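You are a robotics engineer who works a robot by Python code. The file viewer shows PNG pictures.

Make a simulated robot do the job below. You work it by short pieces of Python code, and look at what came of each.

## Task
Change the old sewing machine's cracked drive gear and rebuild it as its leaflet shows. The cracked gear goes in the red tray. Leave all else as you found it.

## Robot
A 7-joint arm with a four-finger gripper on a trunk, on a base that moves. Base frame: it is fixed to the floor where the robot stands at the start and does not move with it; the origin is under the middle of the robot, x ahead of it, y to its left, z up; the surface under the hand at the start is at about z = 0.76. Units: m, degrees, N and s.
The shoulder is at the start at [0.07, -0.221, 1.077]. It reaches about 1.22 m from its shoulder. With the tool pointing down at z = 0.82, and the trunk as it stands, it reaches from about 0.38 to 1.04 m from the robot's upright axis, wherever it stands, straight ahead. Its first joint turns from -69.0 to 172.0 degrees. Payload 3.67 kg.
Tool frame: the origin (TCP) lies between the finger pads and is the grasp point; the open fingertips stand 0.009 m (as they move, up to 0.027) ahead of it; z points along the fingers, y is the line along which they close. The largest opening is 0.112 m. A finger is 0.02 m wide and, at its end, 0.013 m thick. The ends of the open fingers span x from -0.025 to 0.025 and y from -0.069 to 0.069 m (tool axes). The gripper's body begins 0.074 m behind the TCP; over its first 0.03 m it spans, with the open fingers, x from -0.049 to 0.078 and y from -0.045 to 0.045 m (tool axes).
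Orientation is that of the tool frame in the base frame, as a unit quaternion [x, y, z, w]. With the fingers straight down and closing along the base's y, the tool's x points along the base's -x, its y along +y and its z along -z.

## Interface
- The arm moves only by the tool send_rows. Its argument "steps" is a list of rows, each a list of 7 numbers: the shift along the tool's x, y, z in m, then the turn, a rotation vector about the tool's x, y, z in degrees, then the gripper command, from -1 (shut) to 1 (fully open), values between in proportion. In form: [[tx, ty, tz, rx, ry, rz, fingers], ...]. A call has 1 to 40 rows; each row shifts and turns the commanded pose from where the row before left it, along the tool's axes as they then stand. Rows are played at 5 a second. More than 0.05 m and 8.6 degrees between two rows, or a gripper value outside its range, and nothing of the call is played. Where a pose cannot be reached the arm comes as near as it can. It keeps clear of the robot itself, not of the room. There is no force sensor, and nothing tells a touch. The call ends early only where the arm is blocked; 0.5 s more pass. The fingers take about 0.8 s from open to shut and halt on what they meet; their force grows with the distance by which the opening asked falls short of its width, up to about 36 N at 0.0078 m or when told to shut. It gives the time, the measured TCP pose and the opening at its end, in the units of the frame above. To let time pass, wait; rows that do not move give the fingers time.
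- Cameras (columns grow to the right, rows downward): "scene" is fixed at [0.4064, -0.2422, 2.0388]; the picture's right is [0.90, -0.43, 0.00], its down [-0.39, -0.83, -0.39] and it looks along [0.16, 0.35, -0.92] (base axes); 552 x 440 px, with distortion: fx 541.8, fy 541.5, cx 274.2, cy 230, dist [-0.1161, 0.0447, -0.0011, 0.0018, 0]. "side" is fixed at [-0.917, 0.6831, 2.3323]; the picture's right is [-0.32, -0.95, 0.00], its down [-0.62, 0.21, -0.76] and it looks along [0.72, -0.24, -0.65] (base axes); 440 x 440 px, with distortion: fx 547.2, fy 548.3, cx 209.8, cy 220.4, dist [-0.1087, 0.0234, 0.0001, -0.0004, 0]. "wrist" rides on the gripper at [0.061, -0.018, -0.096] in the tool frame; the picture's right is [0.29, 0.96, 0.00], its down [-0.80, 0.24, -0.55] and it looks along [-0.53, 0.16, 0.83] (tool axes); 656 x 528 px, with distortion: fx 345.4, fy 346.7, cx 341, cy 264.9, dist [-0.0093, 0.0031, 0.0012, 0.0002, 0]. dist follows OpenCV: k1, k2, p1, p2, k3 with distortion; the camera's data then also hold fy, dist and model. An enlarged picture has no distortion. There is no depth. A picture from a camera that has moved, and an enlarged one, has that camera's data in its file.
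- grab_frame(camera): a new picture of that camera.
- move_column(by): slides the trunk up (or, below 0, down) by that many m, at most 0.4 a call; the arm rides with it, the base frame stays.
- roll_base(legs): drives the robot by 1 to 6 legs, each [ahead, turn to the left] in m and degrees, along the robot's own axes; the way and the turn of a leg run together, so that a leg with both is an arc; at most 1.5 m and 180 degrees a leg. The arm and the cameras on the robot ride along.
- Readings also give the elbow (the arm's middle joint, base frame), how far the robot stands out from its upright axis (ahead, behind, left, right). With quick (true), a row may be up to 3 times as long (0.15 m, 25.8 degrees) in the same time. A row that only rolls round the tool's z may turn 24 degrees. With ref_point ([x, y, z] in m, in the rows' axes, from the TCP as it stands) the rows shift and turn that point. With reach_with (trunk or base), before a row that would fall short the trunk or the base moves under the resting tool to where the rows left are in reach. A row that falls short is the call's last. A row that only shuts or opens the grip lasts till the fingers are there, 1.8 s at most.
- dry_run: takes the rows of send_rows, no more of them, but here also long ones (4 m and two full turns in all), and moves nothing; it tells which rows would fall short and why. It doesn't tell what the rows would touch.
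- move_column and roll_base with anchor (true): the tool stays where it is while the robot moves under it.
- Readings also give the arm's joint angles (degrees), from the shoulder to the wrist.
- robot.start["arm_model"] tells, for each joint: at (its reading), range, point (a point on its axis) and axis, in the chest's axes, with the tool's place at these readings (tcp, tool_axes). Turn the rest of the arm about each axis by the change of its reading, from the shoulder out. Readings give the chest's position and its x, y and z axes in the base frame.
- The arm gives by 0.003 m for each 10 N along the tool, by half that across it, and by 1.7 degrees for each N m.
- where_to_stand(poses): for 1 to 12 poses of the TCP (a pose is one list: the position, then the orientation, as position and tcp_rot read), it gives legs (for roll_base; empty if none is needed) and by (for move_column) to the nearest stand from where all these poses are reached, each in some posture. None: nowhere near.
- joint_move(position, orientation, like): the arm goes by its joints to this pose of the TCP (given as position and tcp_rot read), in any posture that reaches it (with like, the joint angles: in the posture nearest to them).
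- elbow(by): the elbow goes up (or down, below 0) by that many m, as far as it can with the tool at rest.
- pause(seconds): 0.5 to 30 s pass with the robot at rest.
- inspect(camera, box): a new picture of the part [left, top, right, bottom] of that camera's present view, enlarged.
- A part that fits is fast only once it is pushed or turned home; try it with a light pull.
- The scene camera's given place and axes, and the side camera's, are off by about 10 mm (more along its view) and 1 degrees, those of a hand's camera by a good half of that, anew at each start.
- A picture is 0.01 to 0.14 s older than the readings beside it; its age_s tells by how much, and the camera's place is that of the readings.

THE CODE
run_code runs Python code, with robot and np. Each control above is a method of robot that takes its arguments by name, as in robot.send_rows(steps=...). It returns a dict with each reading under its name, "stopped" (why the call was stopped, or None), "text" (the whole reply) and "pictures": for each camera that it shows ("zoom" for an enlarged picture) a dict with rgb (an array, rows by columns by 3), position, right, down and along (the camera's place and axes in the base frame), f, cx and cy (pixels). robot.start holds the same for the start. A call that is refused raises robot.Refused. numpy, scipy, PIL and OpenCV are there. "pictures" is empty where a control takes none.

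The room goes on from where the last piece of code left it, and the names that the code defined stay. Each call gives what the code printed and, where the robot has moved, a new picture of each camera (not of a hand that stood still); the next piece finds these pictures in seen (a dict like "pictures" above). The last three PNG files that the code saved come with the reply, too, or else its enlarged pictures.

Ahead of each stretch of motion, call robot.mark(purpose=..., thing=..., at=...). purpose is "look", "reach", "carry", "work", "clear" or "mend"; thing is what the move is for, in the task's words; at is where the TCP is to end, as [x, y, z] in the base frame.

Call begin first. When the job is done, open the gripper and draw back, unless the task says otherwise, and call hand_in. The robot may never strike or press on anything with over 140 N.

Request:
begin()

```text
The code runs in /workdir/runs/start0.
clock: 0.0
position: [0.2808, 0.3399, 1.1813]
tcp_rot: [-0.001, 1.0, -0.001, 0.0]
gripper_width: 0.1118
joint angles: [124.0, -10.1, 107.3, 102.7, 124.8, 91.6, -61.4]
elbow: [0.4823, -0.0959, 1.3696]
trunk travel left (down, up): [-0.525, 0.315]
robot x, y, heading: [0.0004, -0.0011, 0.0]
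stands out: [0.581, 0.28, 0.418, 0.3]
chest position: [0.0005, 0.0006, 1.0765]
chest axes: [[1.0, 0.0, -0.0001], [0.0, 1.0, 0.0], [0.0001, 0.0, 1.0]]
at 0 s; pictures: scene, wrist, side
```

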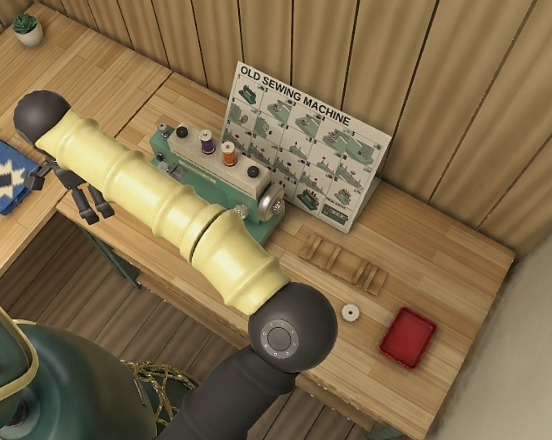

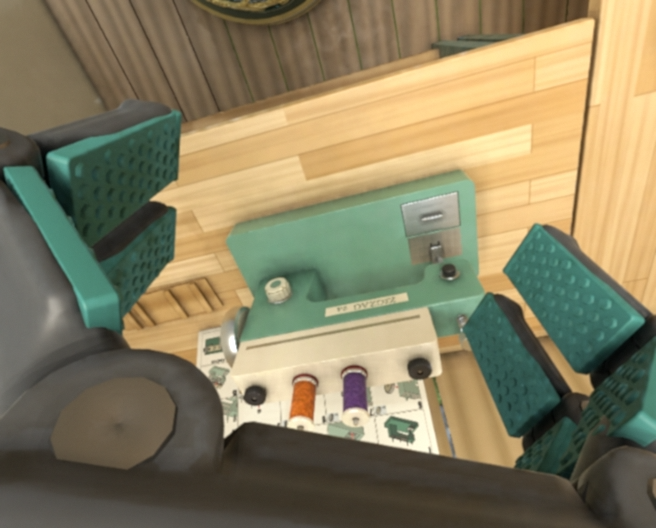

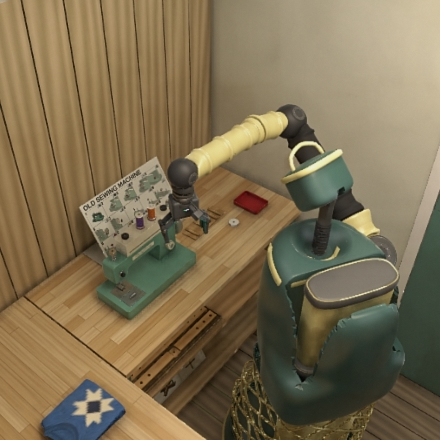

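```python
from PIL import Image
import cv2
print(robot.start.keys())
print(robot.start['arm_model'])
def save(p,name):
    Image.fromarray(np.asarray(p['rgb']).astype(np.uint8)).save(name)
r=robot.inspect(camera='scene',box=[215,55,395,235])
print(r['text'])
p=r['pictures']['zoom']; print({k:v for k,v in p.items() if k!='rgb'}, p['rgb'].shape)
save(p,'a.png')
r=robot.inspect(camera='side',box=[75,150,185,260])
save(r['pictures']['zoom'],'b.png')
```

```text
dict_keys(['stopped', 'text', 'clock', 'position', 'tcp_rot', 'gripper_width', 'joint angles', 'elbow', 'trunk travel left (down, up)', 'robot x, y, heading', 'stands out', 'chest position', 'chest axes', 'pictures', 'arm_model'])
{'at': [123.97, -10.11, 107.35, 102.74, 124.8, 91.63, -61.42], 'range': [[-66.0, 170.0], [-23.0, 147.0], [-147.0, 147.0], [2.0, 144.0], [-164.0, 164.0], [-115.0, 115.0], [-172.0, 172.0]], 'point': [[0.0698, -0.1362, 0.0001], [0.0698, -0.2215, 0.0001], [0.1972, -0.1941, 0.0859], [0.4832, -0.0958, 0.2918], [0.4364, 0.0528, 0.3171], [0.2803, 0.3394, 0.3264], [0.2803, 0.3394, 0.2714]], 'axis': [[0.0, -1.0, 0.0], [0.5589, 0.0, -0.8292], [0.8164, 0.1755, 0.5502], [-0.4901, -0.2936, 0.8208], [-0.4781, 0.8778, 0.0285], [-0.8782, -0.4783, -0.0001], [0.0001, 0.0001, -1.0]], 'slides': [False, False, False, False, False, False, False], 'tcp': [0.2803, 0.3394, 0.1049], 'tool_axes': [[-1.0, 0.0, -0.0001], [0.0, 1.0, 0.0001], [0.0001, 0.0001, -1.0]]}
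2.42 times; it has an f, cx and cy of its own
{'position': array([ 0.4064, -0.2422,  2.0388]), 'right': array([ 0.9049, -0.4257,  0.    ]), 'down': array([-0.3926, -0.8346, -0.3863]), 'along': array([ 0.1644,  0.3495, -0.9224]), 'f': 1312.0, 'cx': 200.2, 'cy': 430.4, 'age_s': 0.077} (443, 552, 3)
at 0 s; pictures: a.png, b.png
```

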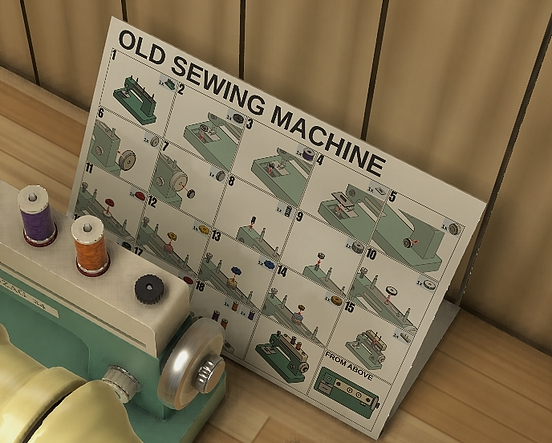

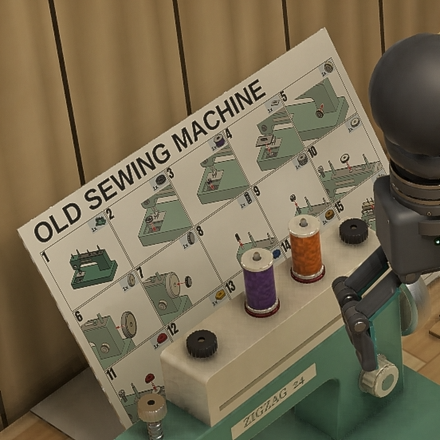

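```python
def zoom(cam,box,name=None,up=1):
    r=robot.inspect(camera=cam,box=box)
    p=r['pictures']['zoom']
    if name:
        im=Image.fromarray(np.asarray(p['rgb']).astype(np.uint8))
        if up!=1: im=im.resize((int(im.width*up),int(im.height*up)),Image.LANCZOS)
        im.save(name)
    return p
zs=[]
zs.append(zoom('scene',[220,75,300,139],'a.png',2))
zs.append(zoom('scene',[290,105,380,177],'b.png',2))
zs.append(zoom('scene',[275,160,365,232],'c.png',2))
```

```text
at 0 s; pictures: a.png, b.png, c.png
```

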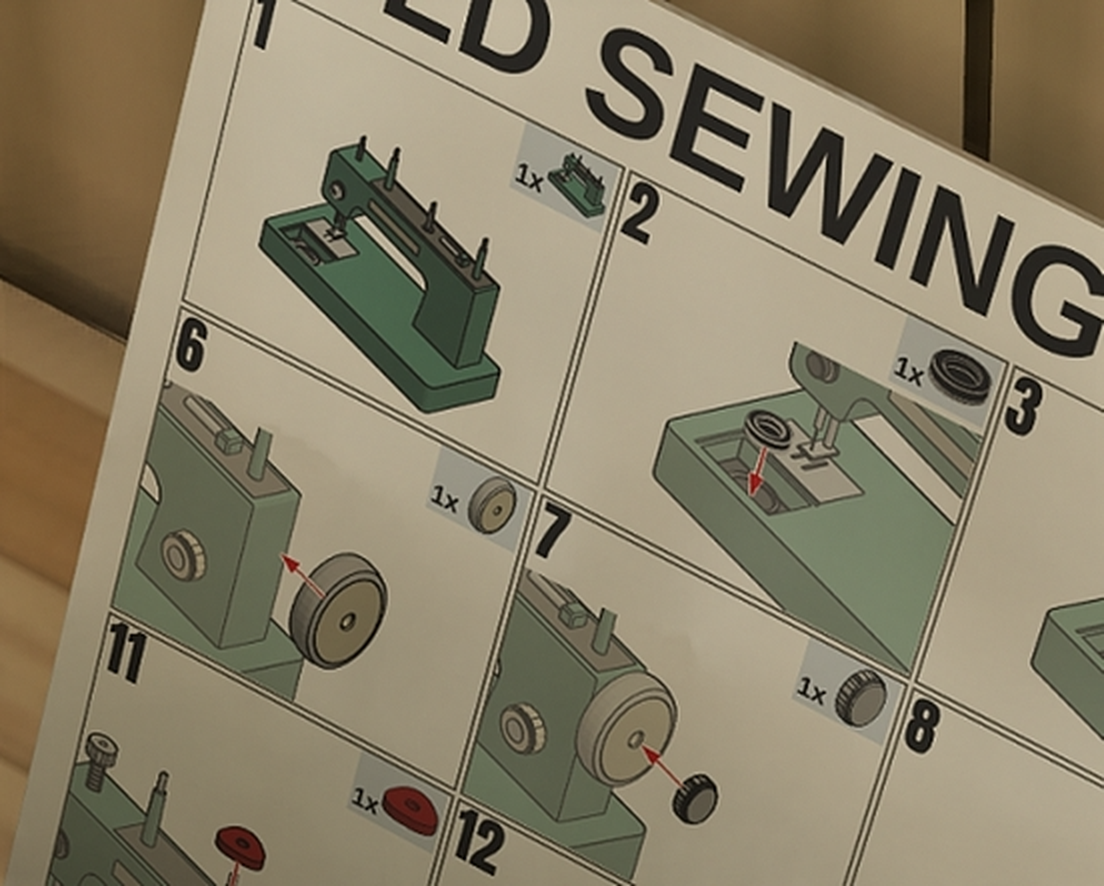

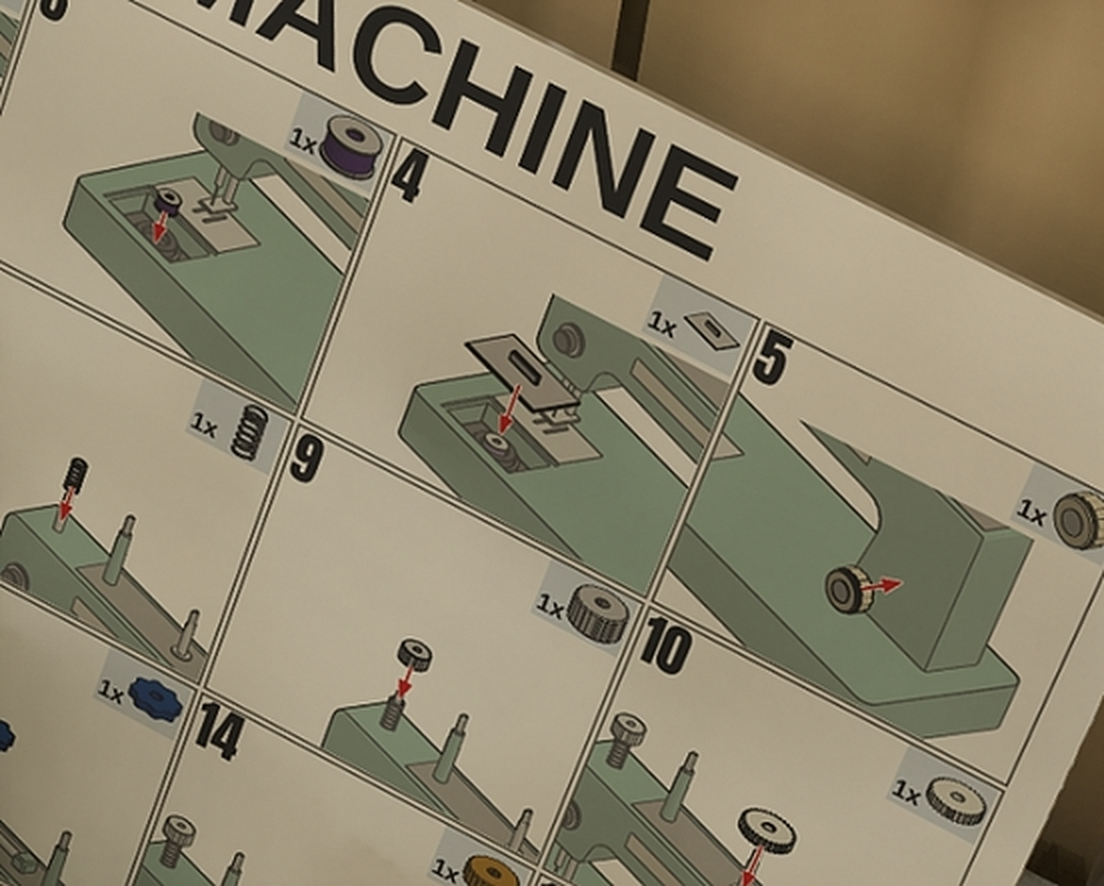

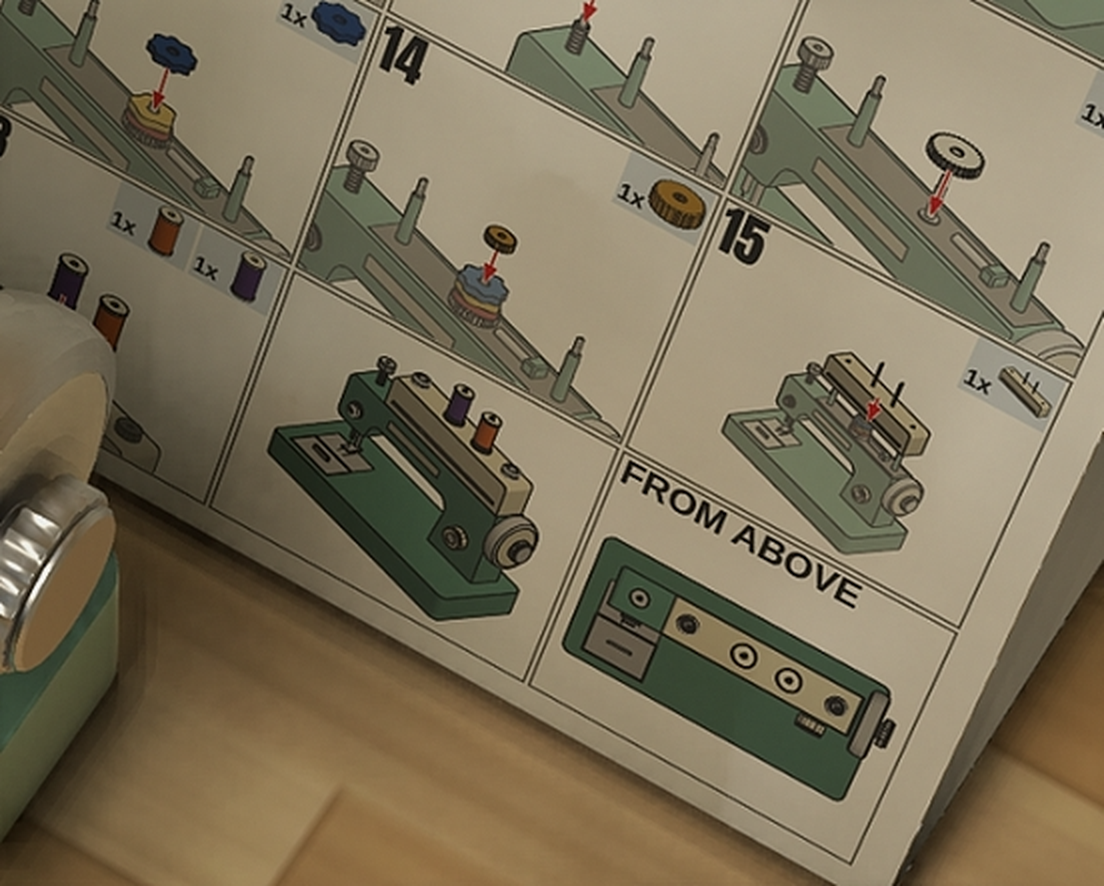

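```python
zs.append(zoom('scene',[215,120,295,184],'a.png',2))
zs.append(zoom('scene',[250,140,320,196],'b.png',2))
zs.append(zoom('side',[90,205,160,275],'c.png',2))
```

```text
at 0 s; pictures: a.png, b.png, c.png
```

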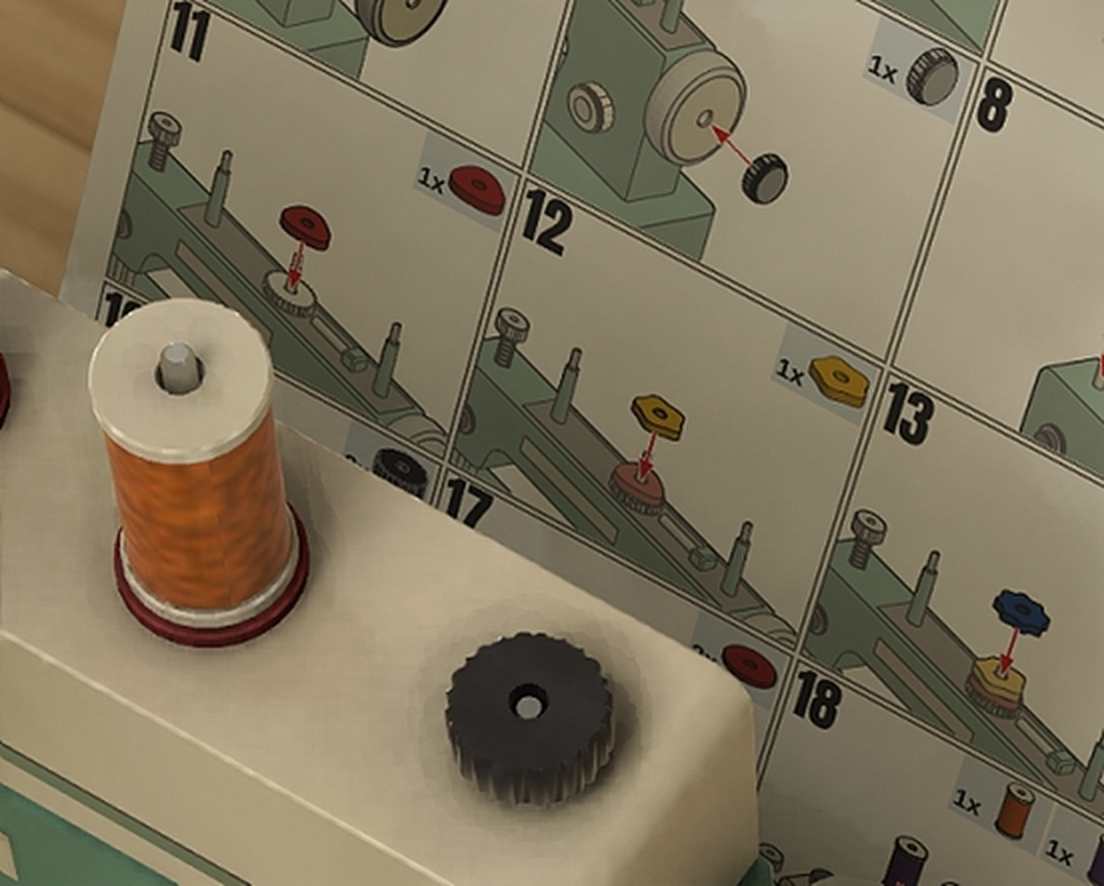

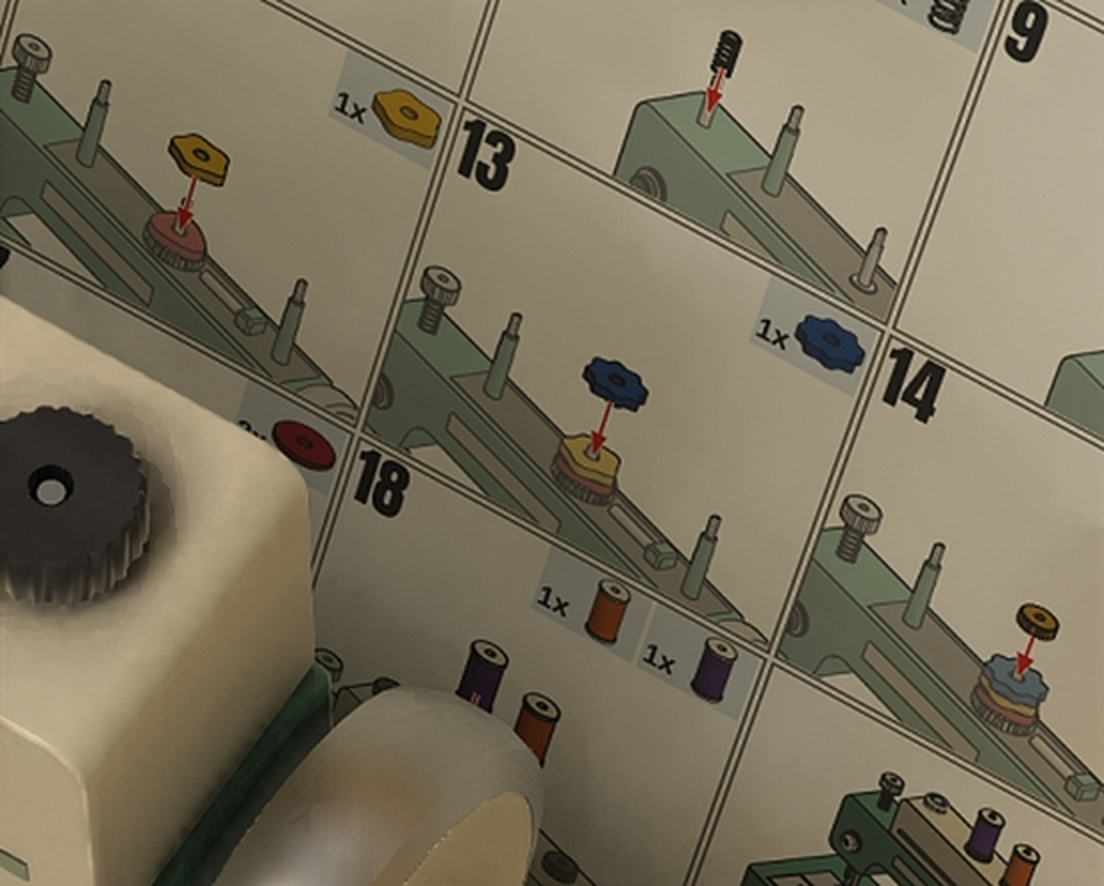

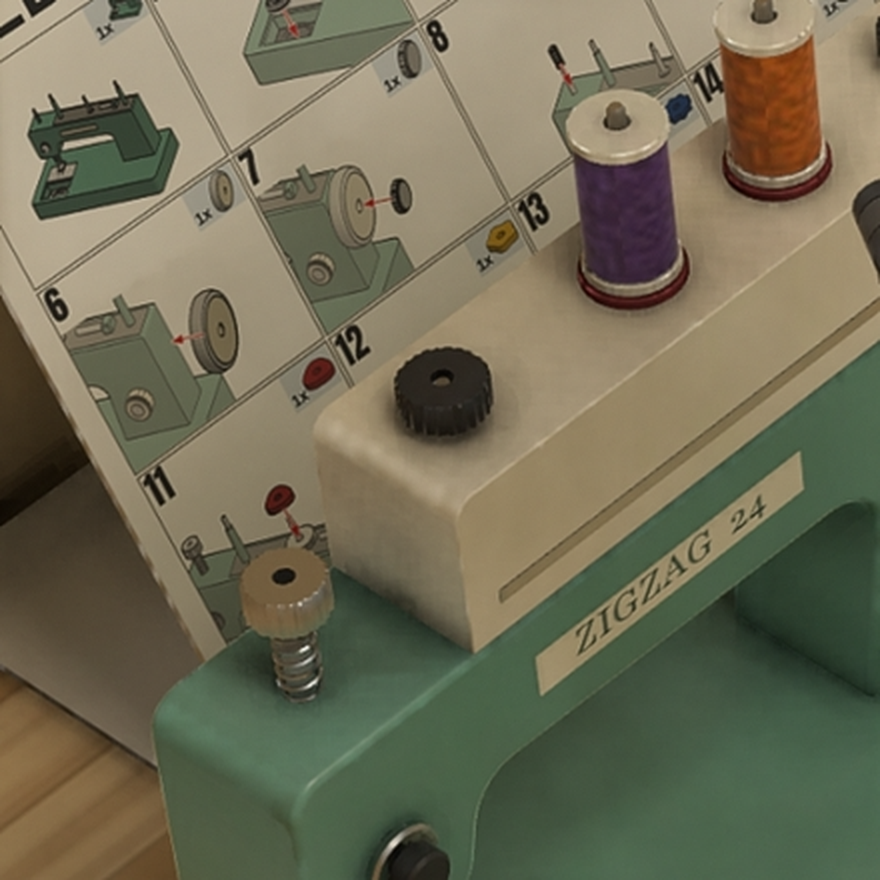

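```python
zs.append(zoom('scene',[290,220,400,308],'a.png',2))
zs.append(zoom('scene',[330,290,445,382],'b.png',2))
zs.append(zoom('scene',[140,110,300,238],'c.png',2))
```

```text
at 0 s; pictures: a.png, b.png, c.png
```

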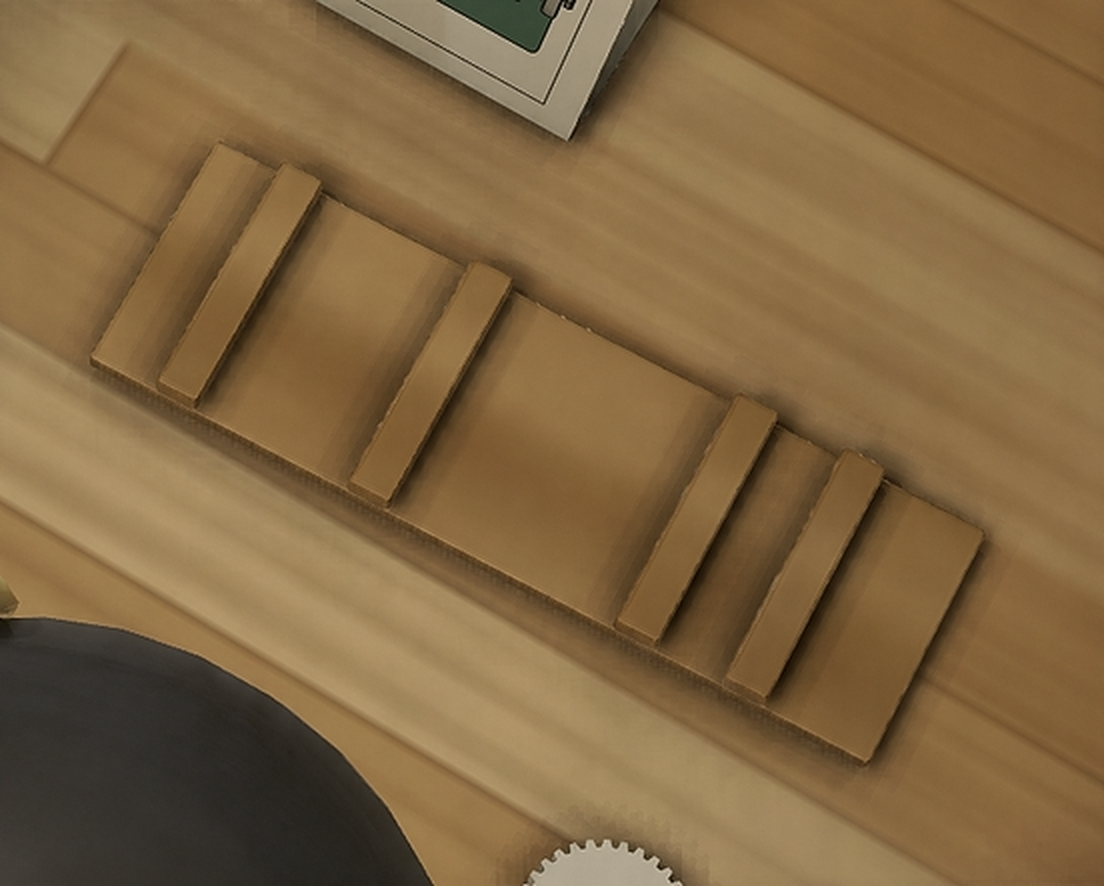

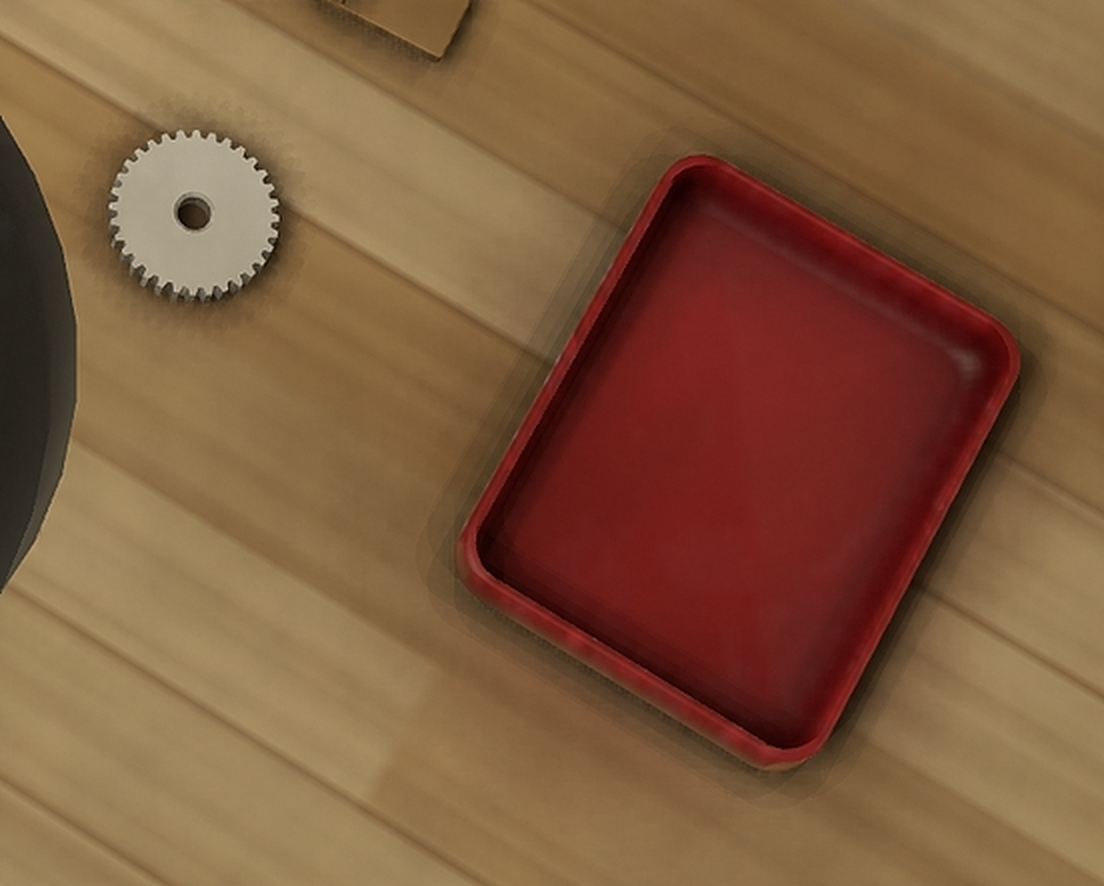

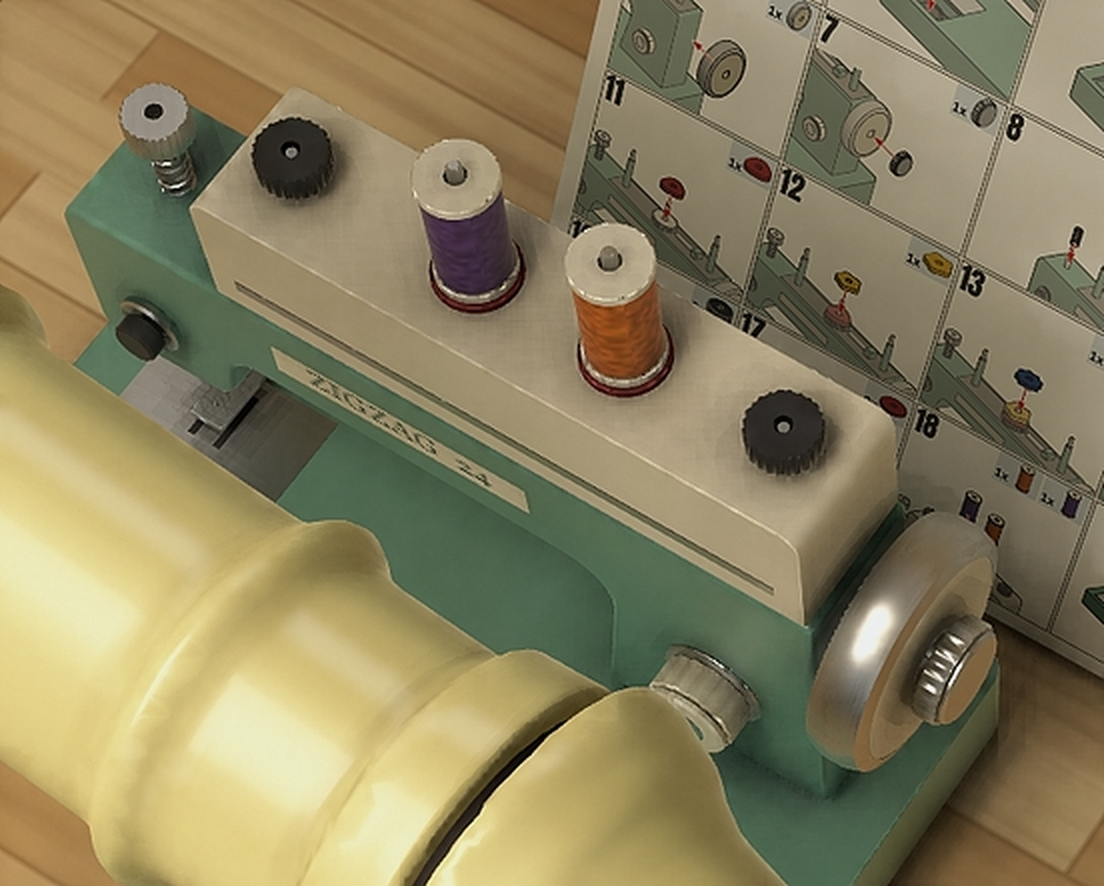

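```python
from scipy.spatial.transform import Rotation as Rot
from scipy.optimize import least_squares
np.set_printoptions(precision=4,suppress=True,linewidth=150)
S0=robot.start['pictures']
for k,p in S0.items(): print(k,{a:b for a,b in p.items() if a!='rgb'},p['rgb'].shape)
def Kof(p):
    return np.array([[p['f'],0,p['cx']],[0,p.get('fy',p['f']),p['cy']],[0,0,1.]])
def Rof(p): return np.array([p['right'],p['down'],p['along']],float)
def ray(p,u,v):
    d=np.array(p.get('dist',[0,0,0,0,0]),float)
    xy=cv2.undistortPoints(np.array([[[u,v]]],float),Kof(p),d)[0,0]
    r=Rof(p).T@np.array([xy[0],xy[1],1.]); return np.array(p['position'],float), r/np.linalg.norm(r)
def proj(p,X):
    X=np.atleast_2d(np.array(X,float))
    c=(X-np.array(p['position']))@Rof(p).T
    d=np.array(p.get('dist',[0,0,0,0,0]),float)
    uv,_=cv2.projectPoints(c,np.zeros(3),np.zeros(3),Kof(p),d)
    return uv[:,0,:].squeeze()
def onz(p,u,v,z):
    o,r=ray(p,u,v); return o+r*(z-o[2])/r[2]
def tri(*obs):
    A=np.zeros((3,3));b=np.zeros(3);rs=[]
    for p,u,v in obs:
        o,r=ray(p,u,v); M=np.eye(3)-np.outer(r,r); A+=M;b+=M@o; rs.append((o,M))
    X=np.linalg.solve(A,b)
    return X,[round(float(np.linalg.norm(M@(X-o))),4) for o,M in rs]
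zw=zoom('wrist',[200,320,460,450],'a.png',2)
zsd=zoom('side',[95,190,195,290],'b.png',2)
print({a:b for a,b in zw.items() if a!='rgb'},zw['rgb'].shape)
print({a:b for a,b in zsd.items() if a!='rgb'},zsd['rgb'].shape)
print({a:b for a,b in zs[-1].items() if a!='rgb'})
```

```text
scene {'position': array([ 0.4064, -0.2422,  2.0388]), 'right': array([ 0.9049, -0.4257,  0.    ]), 'down': array([-0.3926, -0.8346, -0.3863]), 'along': array([ 0.1644,  0.3495, -0.9224]), 'f': 541.8, 'cx': 274.2, 'cy': 230.0, 'fy': 541.5, 'dist': array([-0.1161,  0.0447, -0.0011,  0.0018,  0.    ]), 'model': 'radial', 'age_s': 0.077} (440, 552, 3)
wrist {'position': array([0.2196, 0.3211, 1.2771]), 'right': array([-0.288 ,  0.9576, -0.0004]), 'down': array([0.7972, 0.24  , 0.554 ]), 'along': array([ 0.5306,  0.1592, -0.8326]), 'f': 345.4, 'cx': 341.0, 'cy': 264.9, 'fy': 346.7, 'dist': array([-0.0093,  0.0031,  0.0012,  0.0002,  0.    ]), 'model': 'radial', 'age_s': 0.044} (528, 656, 3)
side {'position': array([-0.917 ,  0.6831,  2.3323]), 'right': array([-0.3227, -0.9465,  0.    ]), 'down': array([-0.6159,  0.21  , -0.7593]), 'along': array([ 0.7187, -0.245 , -0.6507]), 'f': 547.2, 'cx': 209.8, 'cy': 220.4, 'fy': 548.3, 'dist': array([-0.1087,  0.0234,  0.0001, -0.0004,  0.    ]), 'model': 'radial', 'age_s': 0.091} (440, 440, 3)
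{'position': array([0.2196, 0.3211, 1.2771]), 'right': array([-0.288 ,  0.9576, -0.0004]), 'down': array([0.7972, 0.24  , 0.554 ]), 'along': array([ 0.5306,  0.1592, -0.8326]), 'f': 869.4, 'cx': 355.8, 'cy': -37.9, 'age_s': 0.044} (527, 656, 3)
{'position': array([-0.917 ,  0.6831,  2.3323]), 'right': array([-0.3227, -0.9465,  0.    ]), 'down': array([-0.6159,  0.21  , -0.7593]), 'along': array([ 0.7187, -0.245 , -0.6507]), 'f': 2391.5, 'cx': 504.8, 'cy': 133.7, 'age_s': 0.091} (440, 440, 3)
{'position': array([ 0.4064, -0.2422,  2.0388]), 'right': array([ 0.9049, -0.4257,  0.    ]), 'down': array([-0.3926, -0.8346, -0.3863]), 'along': array([ 0.1644,  0.3495, -0.9224]), 'f': 1846.5, 'cx': 463.6, 'cy': 414.7, 'age_s': 0.077}
at 0 s; pictures: a.png, b.png
```

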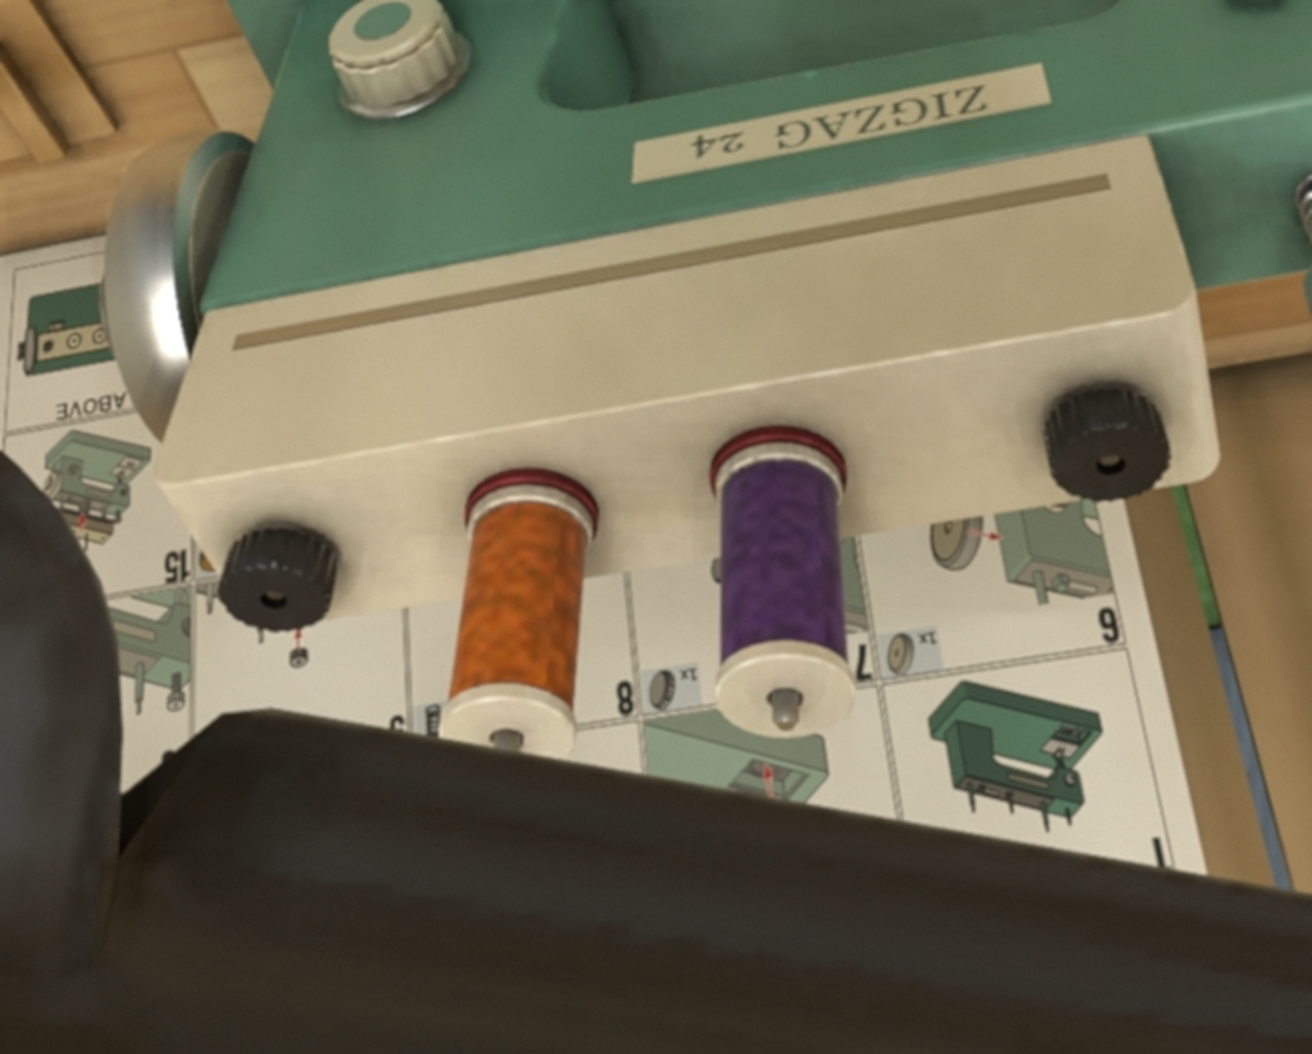

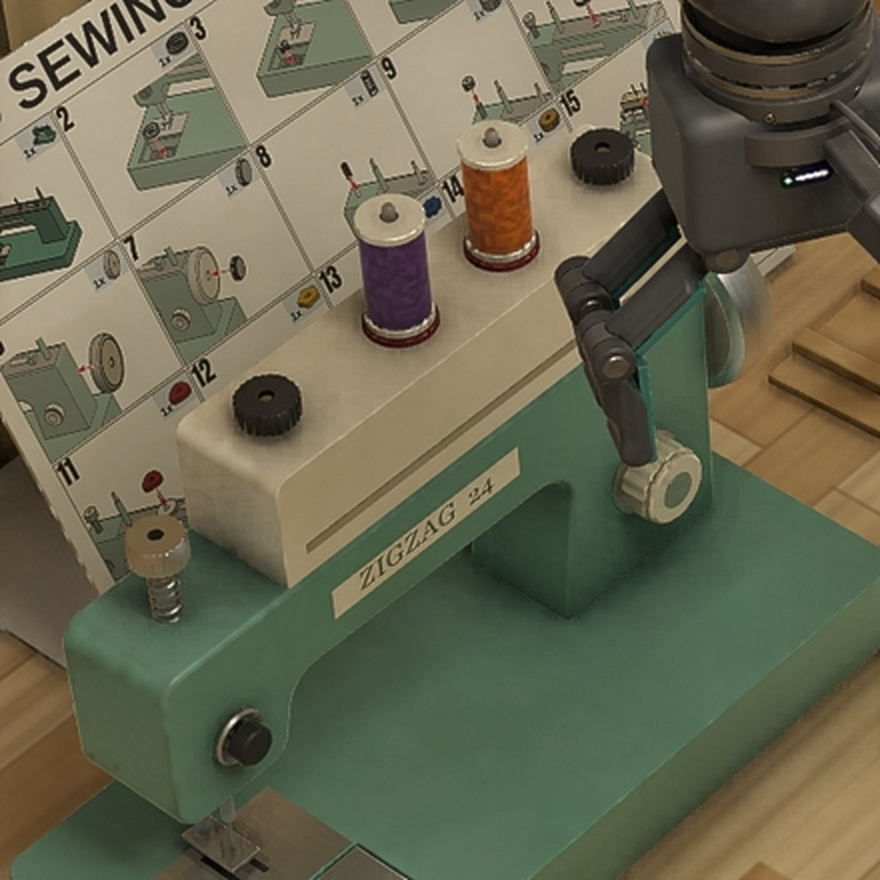

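```python
def up(p,U,V,s=2): return (p,(U+.5)/s-.5,(V+.5)/s-.5)
zc=zs[-1]
F={
'nutL':[up(zc,291,151),up(zw,1110,463),up(zsd,266,396)],
'nutR':[up(zc,783,425),up(zw,274,599),up(zsd,603,146)],
'pinP':[up(zc,453,164),up(zw,787,724),up(zsd,388,205)],
'pinO':[up(zc,608,251),up(zsd,491,131)],
'covFL_bot':[up(zc,217,292),up(zw,1147,137),up(zsd,288,586)],
'covFR_bot':[up(zc,805,623),up(zw,205,311)],
'labL_top':[up(zc,271,346),up(zw,1051,103),up(zsd,332,592)],
'labR_bot':[up(zc,529,514),up(zw,634,143),up(zsd,521,474)],
'labR_top':[up(zc,524,492),up(zw,632,183),up(zsd,518,447)],
'tension':[up(zc,154,110),up(zsd,155,535)],
}
for k,o in F.items():
    print(k,tri(*o), tri(*o[:2])[0] , tri(o[0],o[-1])[0])
print('gear',onz(*up(zs[-2],194,211),0.768))
for uv in [(221,142),(91,358),(866,760),(985,533)]: print('rack',onz(*up(zs[-3],*uv),0.765))
for uv in [(690,150),(450,560),(800,770),(1025,340)]: print('tray',onz(*up(zs[-2],*uv),0.78))
for uv in [(57,208),(430,438),(515,258),(170,72)]: print('table',onz(S0['scene'],*uv,0.76))
```

```text
nutL (array([0.5159, 0.4908, 1.014 ]), [0.0343, 0.0162, 0.0334]) [0.5057 0.4859 0.9999] [0.5221 0.4828 1.0168]
nutR (array([0.6257, 0.3196, 1.0137]), [0.0303, 0.0115, 0.0344]) [0.6156 0.3141 0.9988] [0.6242 0.3139 1.0262]
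pinP (array([0.5585, 0.4272, 1.0641]), [0.0327, 0.0131, 0.0325]) [0.5465 0.4211 1.0526] [0.5606 0.4195 1.0705]
pinO (array([0.5915, 0.3684, 1.0727]), [0.0315, 0.0315]) [0.5915 0.3684 1.0727] [0.5915 0.3684 1.0727]
covFL_bot (array([0.4762, 0.4959, 0.945 ]), [0.0347, 0.0185, 0.0343]) [0.4705 0.4983 0.9177] [0.4849 0.488  0.9464]
covFR_bot (array([0.6067, 0.2789, 0.9203]), [0.0118, 0.0118]) [0.6067 0.2789 0.9203] [0.6067 0.2789 0.9203]
labL_top (array([0.4866, 0.4778, 0.9264]), [0.0335, 0.0184, 0.0338]) [0.4825 0.482  0.8952] [0.4947 0.4697 0.9291]
labR_bot (array([0.5476, 0.3831, 0.9086]), [0.0309, 0.0166, 0.0348]) [0.5439 0.3834 0.8785] [0.5515 0.3756 0.9184]
labR_top (array([0.5479, 0.3834, 0.9243]), [0.031, 0.0162, 0.0347]) [0.5434 0.3831 0.8964] [0.5515 0.3759 0.9341]
tension (array([0.4885, 0.5384, 0.9866]), [0.0325, 0.0325]) [0.4885 0.5384 0.9866] [0.4885 0.5384 0.9866]
gear [ 0.7071 -0.0327  0.768 ]
rack [0.7159 0.1891 0.765 ]
rack [0.66   0.1507 0.765 ]
rack [ 0.7849 -0.0231  0.765 ]
rack [0.8401 0.015  0.765 ]
tray [ 0.8263 -0.0745  0.78  ]
tray [ 0.7197 -0.1391  0.78  ]
tray [ 0.7718 -0.2196  0.78  ]
tray [ 0.8776 -0.1527  0.78  ]
table [0.1387 0.5452 0.76  ]
table [ 0.735  -0.3672  0.76  ]
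table [ 1.1577 -0.09    0.76  ]
table [0.5707 0.833  0.76  ]
at 0 s; pictures: none, as the robot has not moved
```

```python
zfL=zoom('wrist',[0,90,260,340],'a.png',2)
zfR=zoom('wrist',[440,200,656,460],'b.png',2)
zg=zoom('side',[155,150,235,250],'c.png',2)
for z in (zfL,zfR,zg): print({a:b for a,b in z.items() if a in('f','cx','cy')},z['rgb'].shape)
```

```text
{'f': 725.4, 'cx': 724.9, 'cy': 370.0} (527, 656, 3)
{'f': 699.9, 'cx': -43.6, 'cy': 132.5} (527, 656, 3)
{'f': 2406.1, 'cx': 285.2, 'cy': 309.7} (440, 440, 3)
at 0 s; pictures: a.png, b.png, c.png
```

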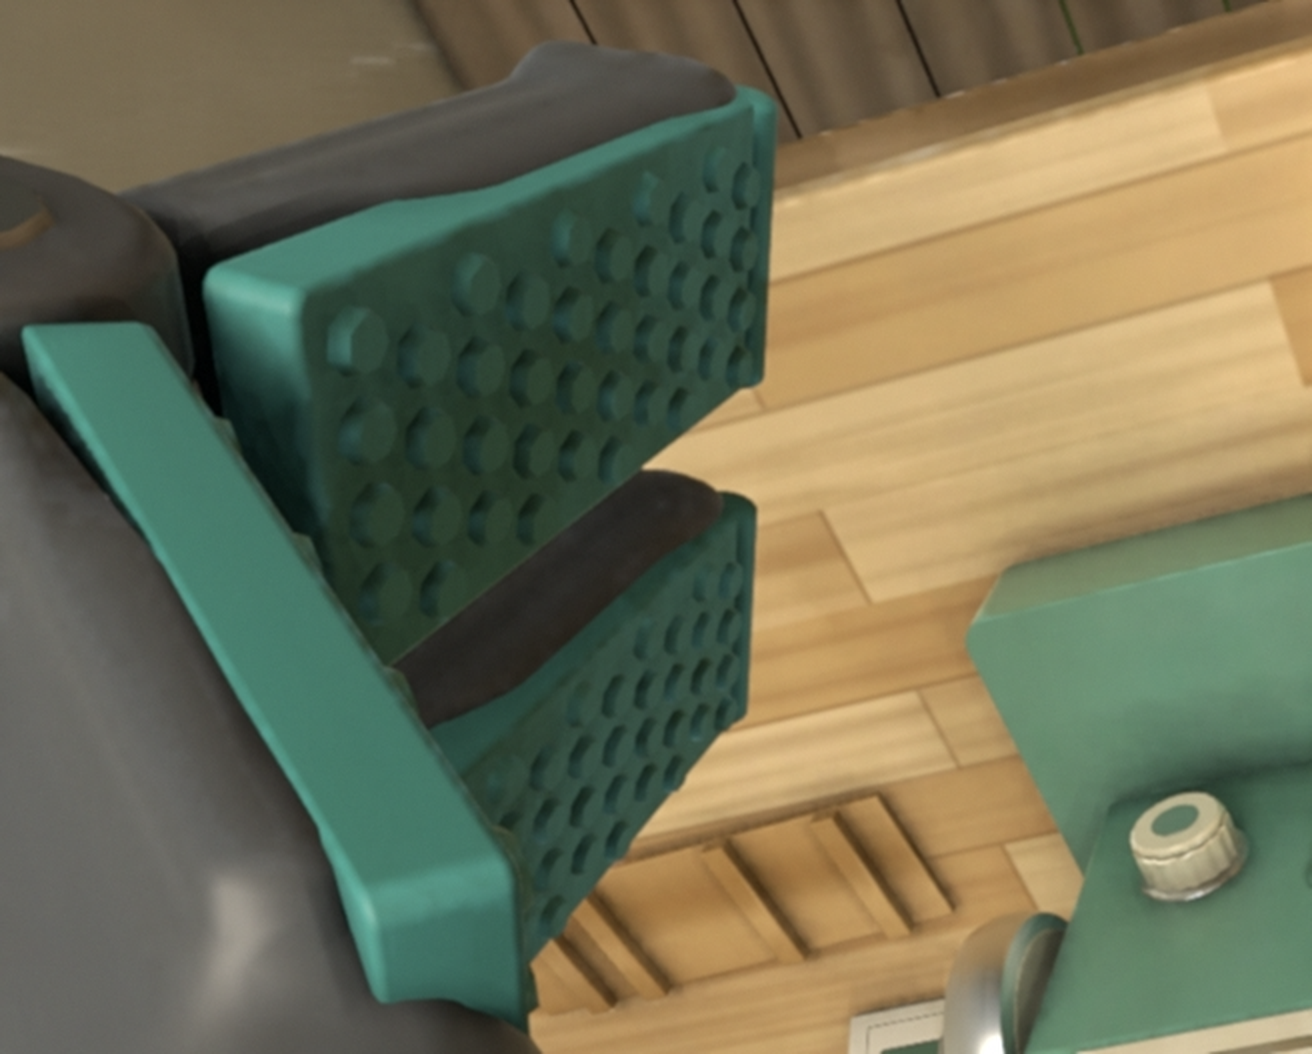

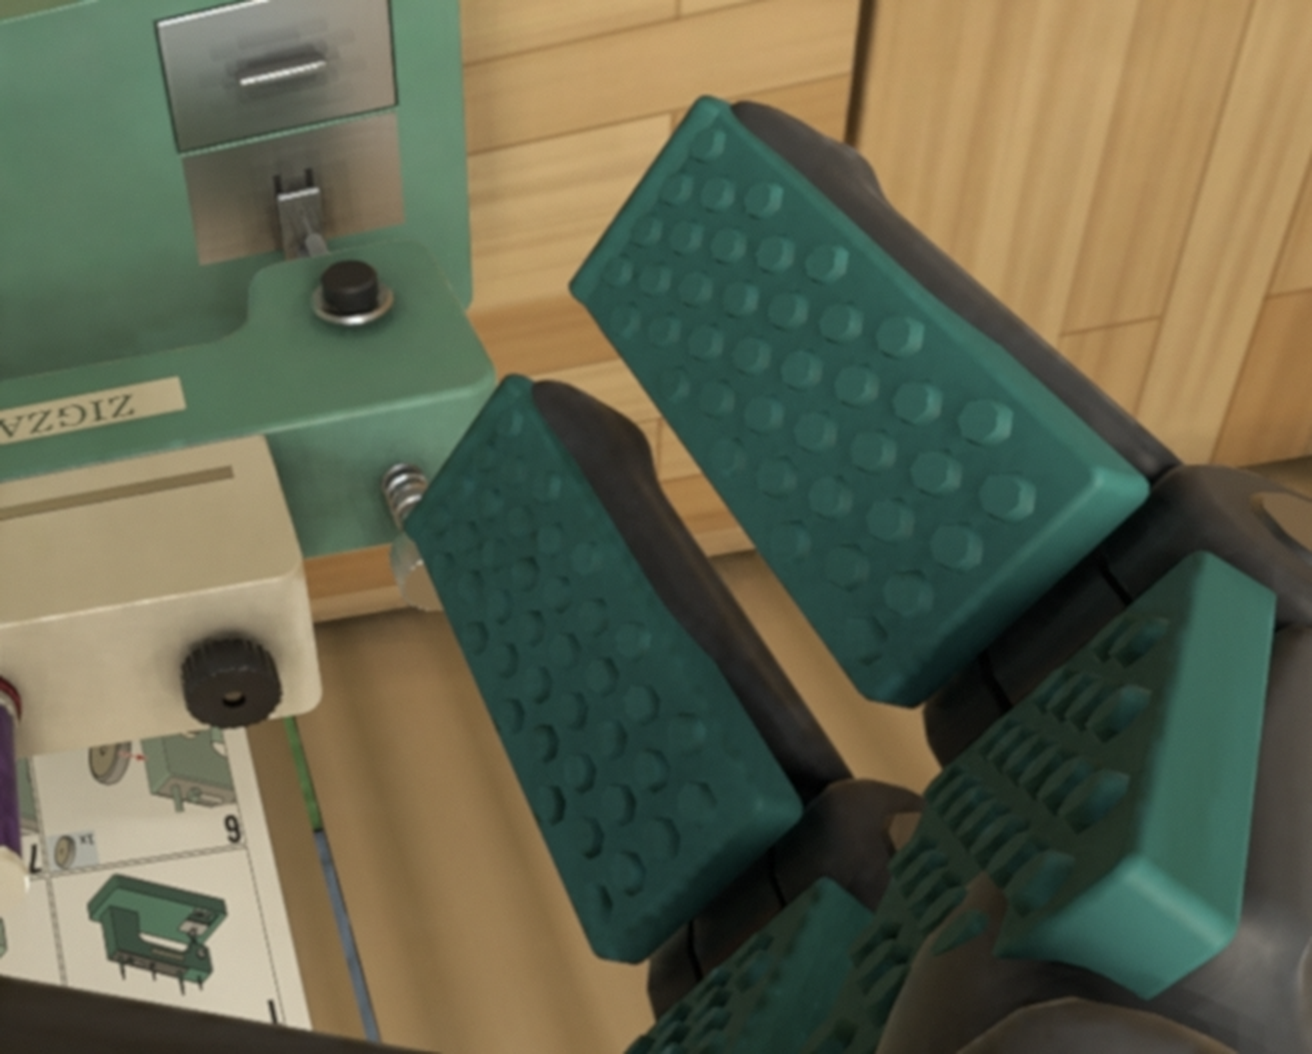

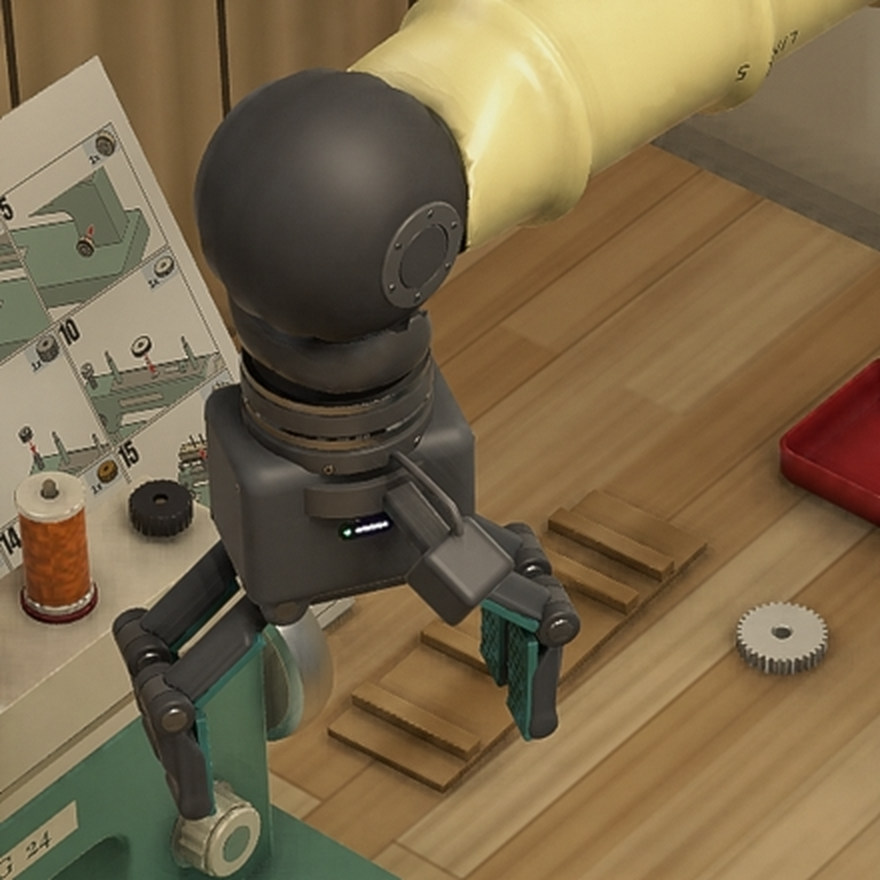

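```python
def pose_of(r): return np.array(r['position'],float), Rot.from_quat(r['tcp_rot']).as_matrix()
P0,R0=pose_of(robot.start)
w=S0['wrist']
camP_nom=R0.T@(np.array(w['position'])-P0); camR_nom=Rof(w)@R0   # rows: right, down, along in tool axes
print(camP_nom,camR_nom)
def nrm(p,U,V,s=2):
    u,v=(U+.5)/s-.5,(V+.5)/s-.5
    d=np.array(p.get('dist',[0,0,0,0,0]),float)
    return cv2.undistortPoints(np.array([[[u,v]]],float),Kof(p),d)[0,0]
tipobs=[((.025,-1),nrm(zfL,775,103)),((.005,-1),nrm(zfL,763,385)),((-.005,-1),nrm(zfL,756,505)),((-.025,-1),nrm(zfL,747,712)),
((.025,1),nrm(zfR,701,97)),((.005,1),nrm(zfR,571,287)),((-.005,1),nrm(zfR,505,377)),((-.025,1),nrm(zfR,404,523))]
def res(x):
    cp=camP_nom+x[:3]; cR=Rot.from_rotvec(x[3:6]).as_matrix()@camR_nom
    out=[]
    for (xx,s),n in tipobs:
        xx=np.sign(xx)*(0.015+(abs(xx)-0.015)*x[6])
        c=cR@(np.array([xx,s*0.056,0.009])-cp); out+=list((c[:2]/c[2]-n)*345)
    return np.r_[out,x[:3]/0.005*0.3,x[3:6]/0.01*0.3]
s=least_squares(res,np.r_[np.zeros(6),1]); print(s.x, np.degrees(s.x[3:6]), s.fun)
print('leaflet TL',tri((S0['scene'],239.5,61),(S0['side'],79.5,207)))
print('leaflet TR',tri((S0['scene'],392,137),(S0['side'],157,157)))
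print('leaflet BR',onz(S0['scene'],347,232,.76))
```

```text
[ 0.0612 -0.0189 -0.0958] [[ 0.2861  0.9582 -0.0015]
 [-0.7977  0.2373 -0.5545]
 [-0.5309  0.1598  0.8323]]
[-0.0054  0.0001  0.004   0.0084  0.0031  0.0133  0.979 ] [0.4841 0.1749 0.7648] [-0.1269  0.0068 -0.123  -0.8888  0.2469  0.6344  0.2797  0.3398  0.3289 -0.1532 -0.6279  0.1141  0.2906 -0.1618 -0.2948  0.2185 -0.3268  0.0069
  0.2378  0.2535  0.0916  0.4004]
leaflet TL (array([0.7234, 0.6138, 1.0179]), [0.0357, 0.0357])
leaflet TR (array([0.9383, 0.2577, 1.0321]), [0.0315, 0.0315])
leaflet BR [0.8005 0.158  0.76  ]
at 0 s; pictures: none, as the robot has not moved
```

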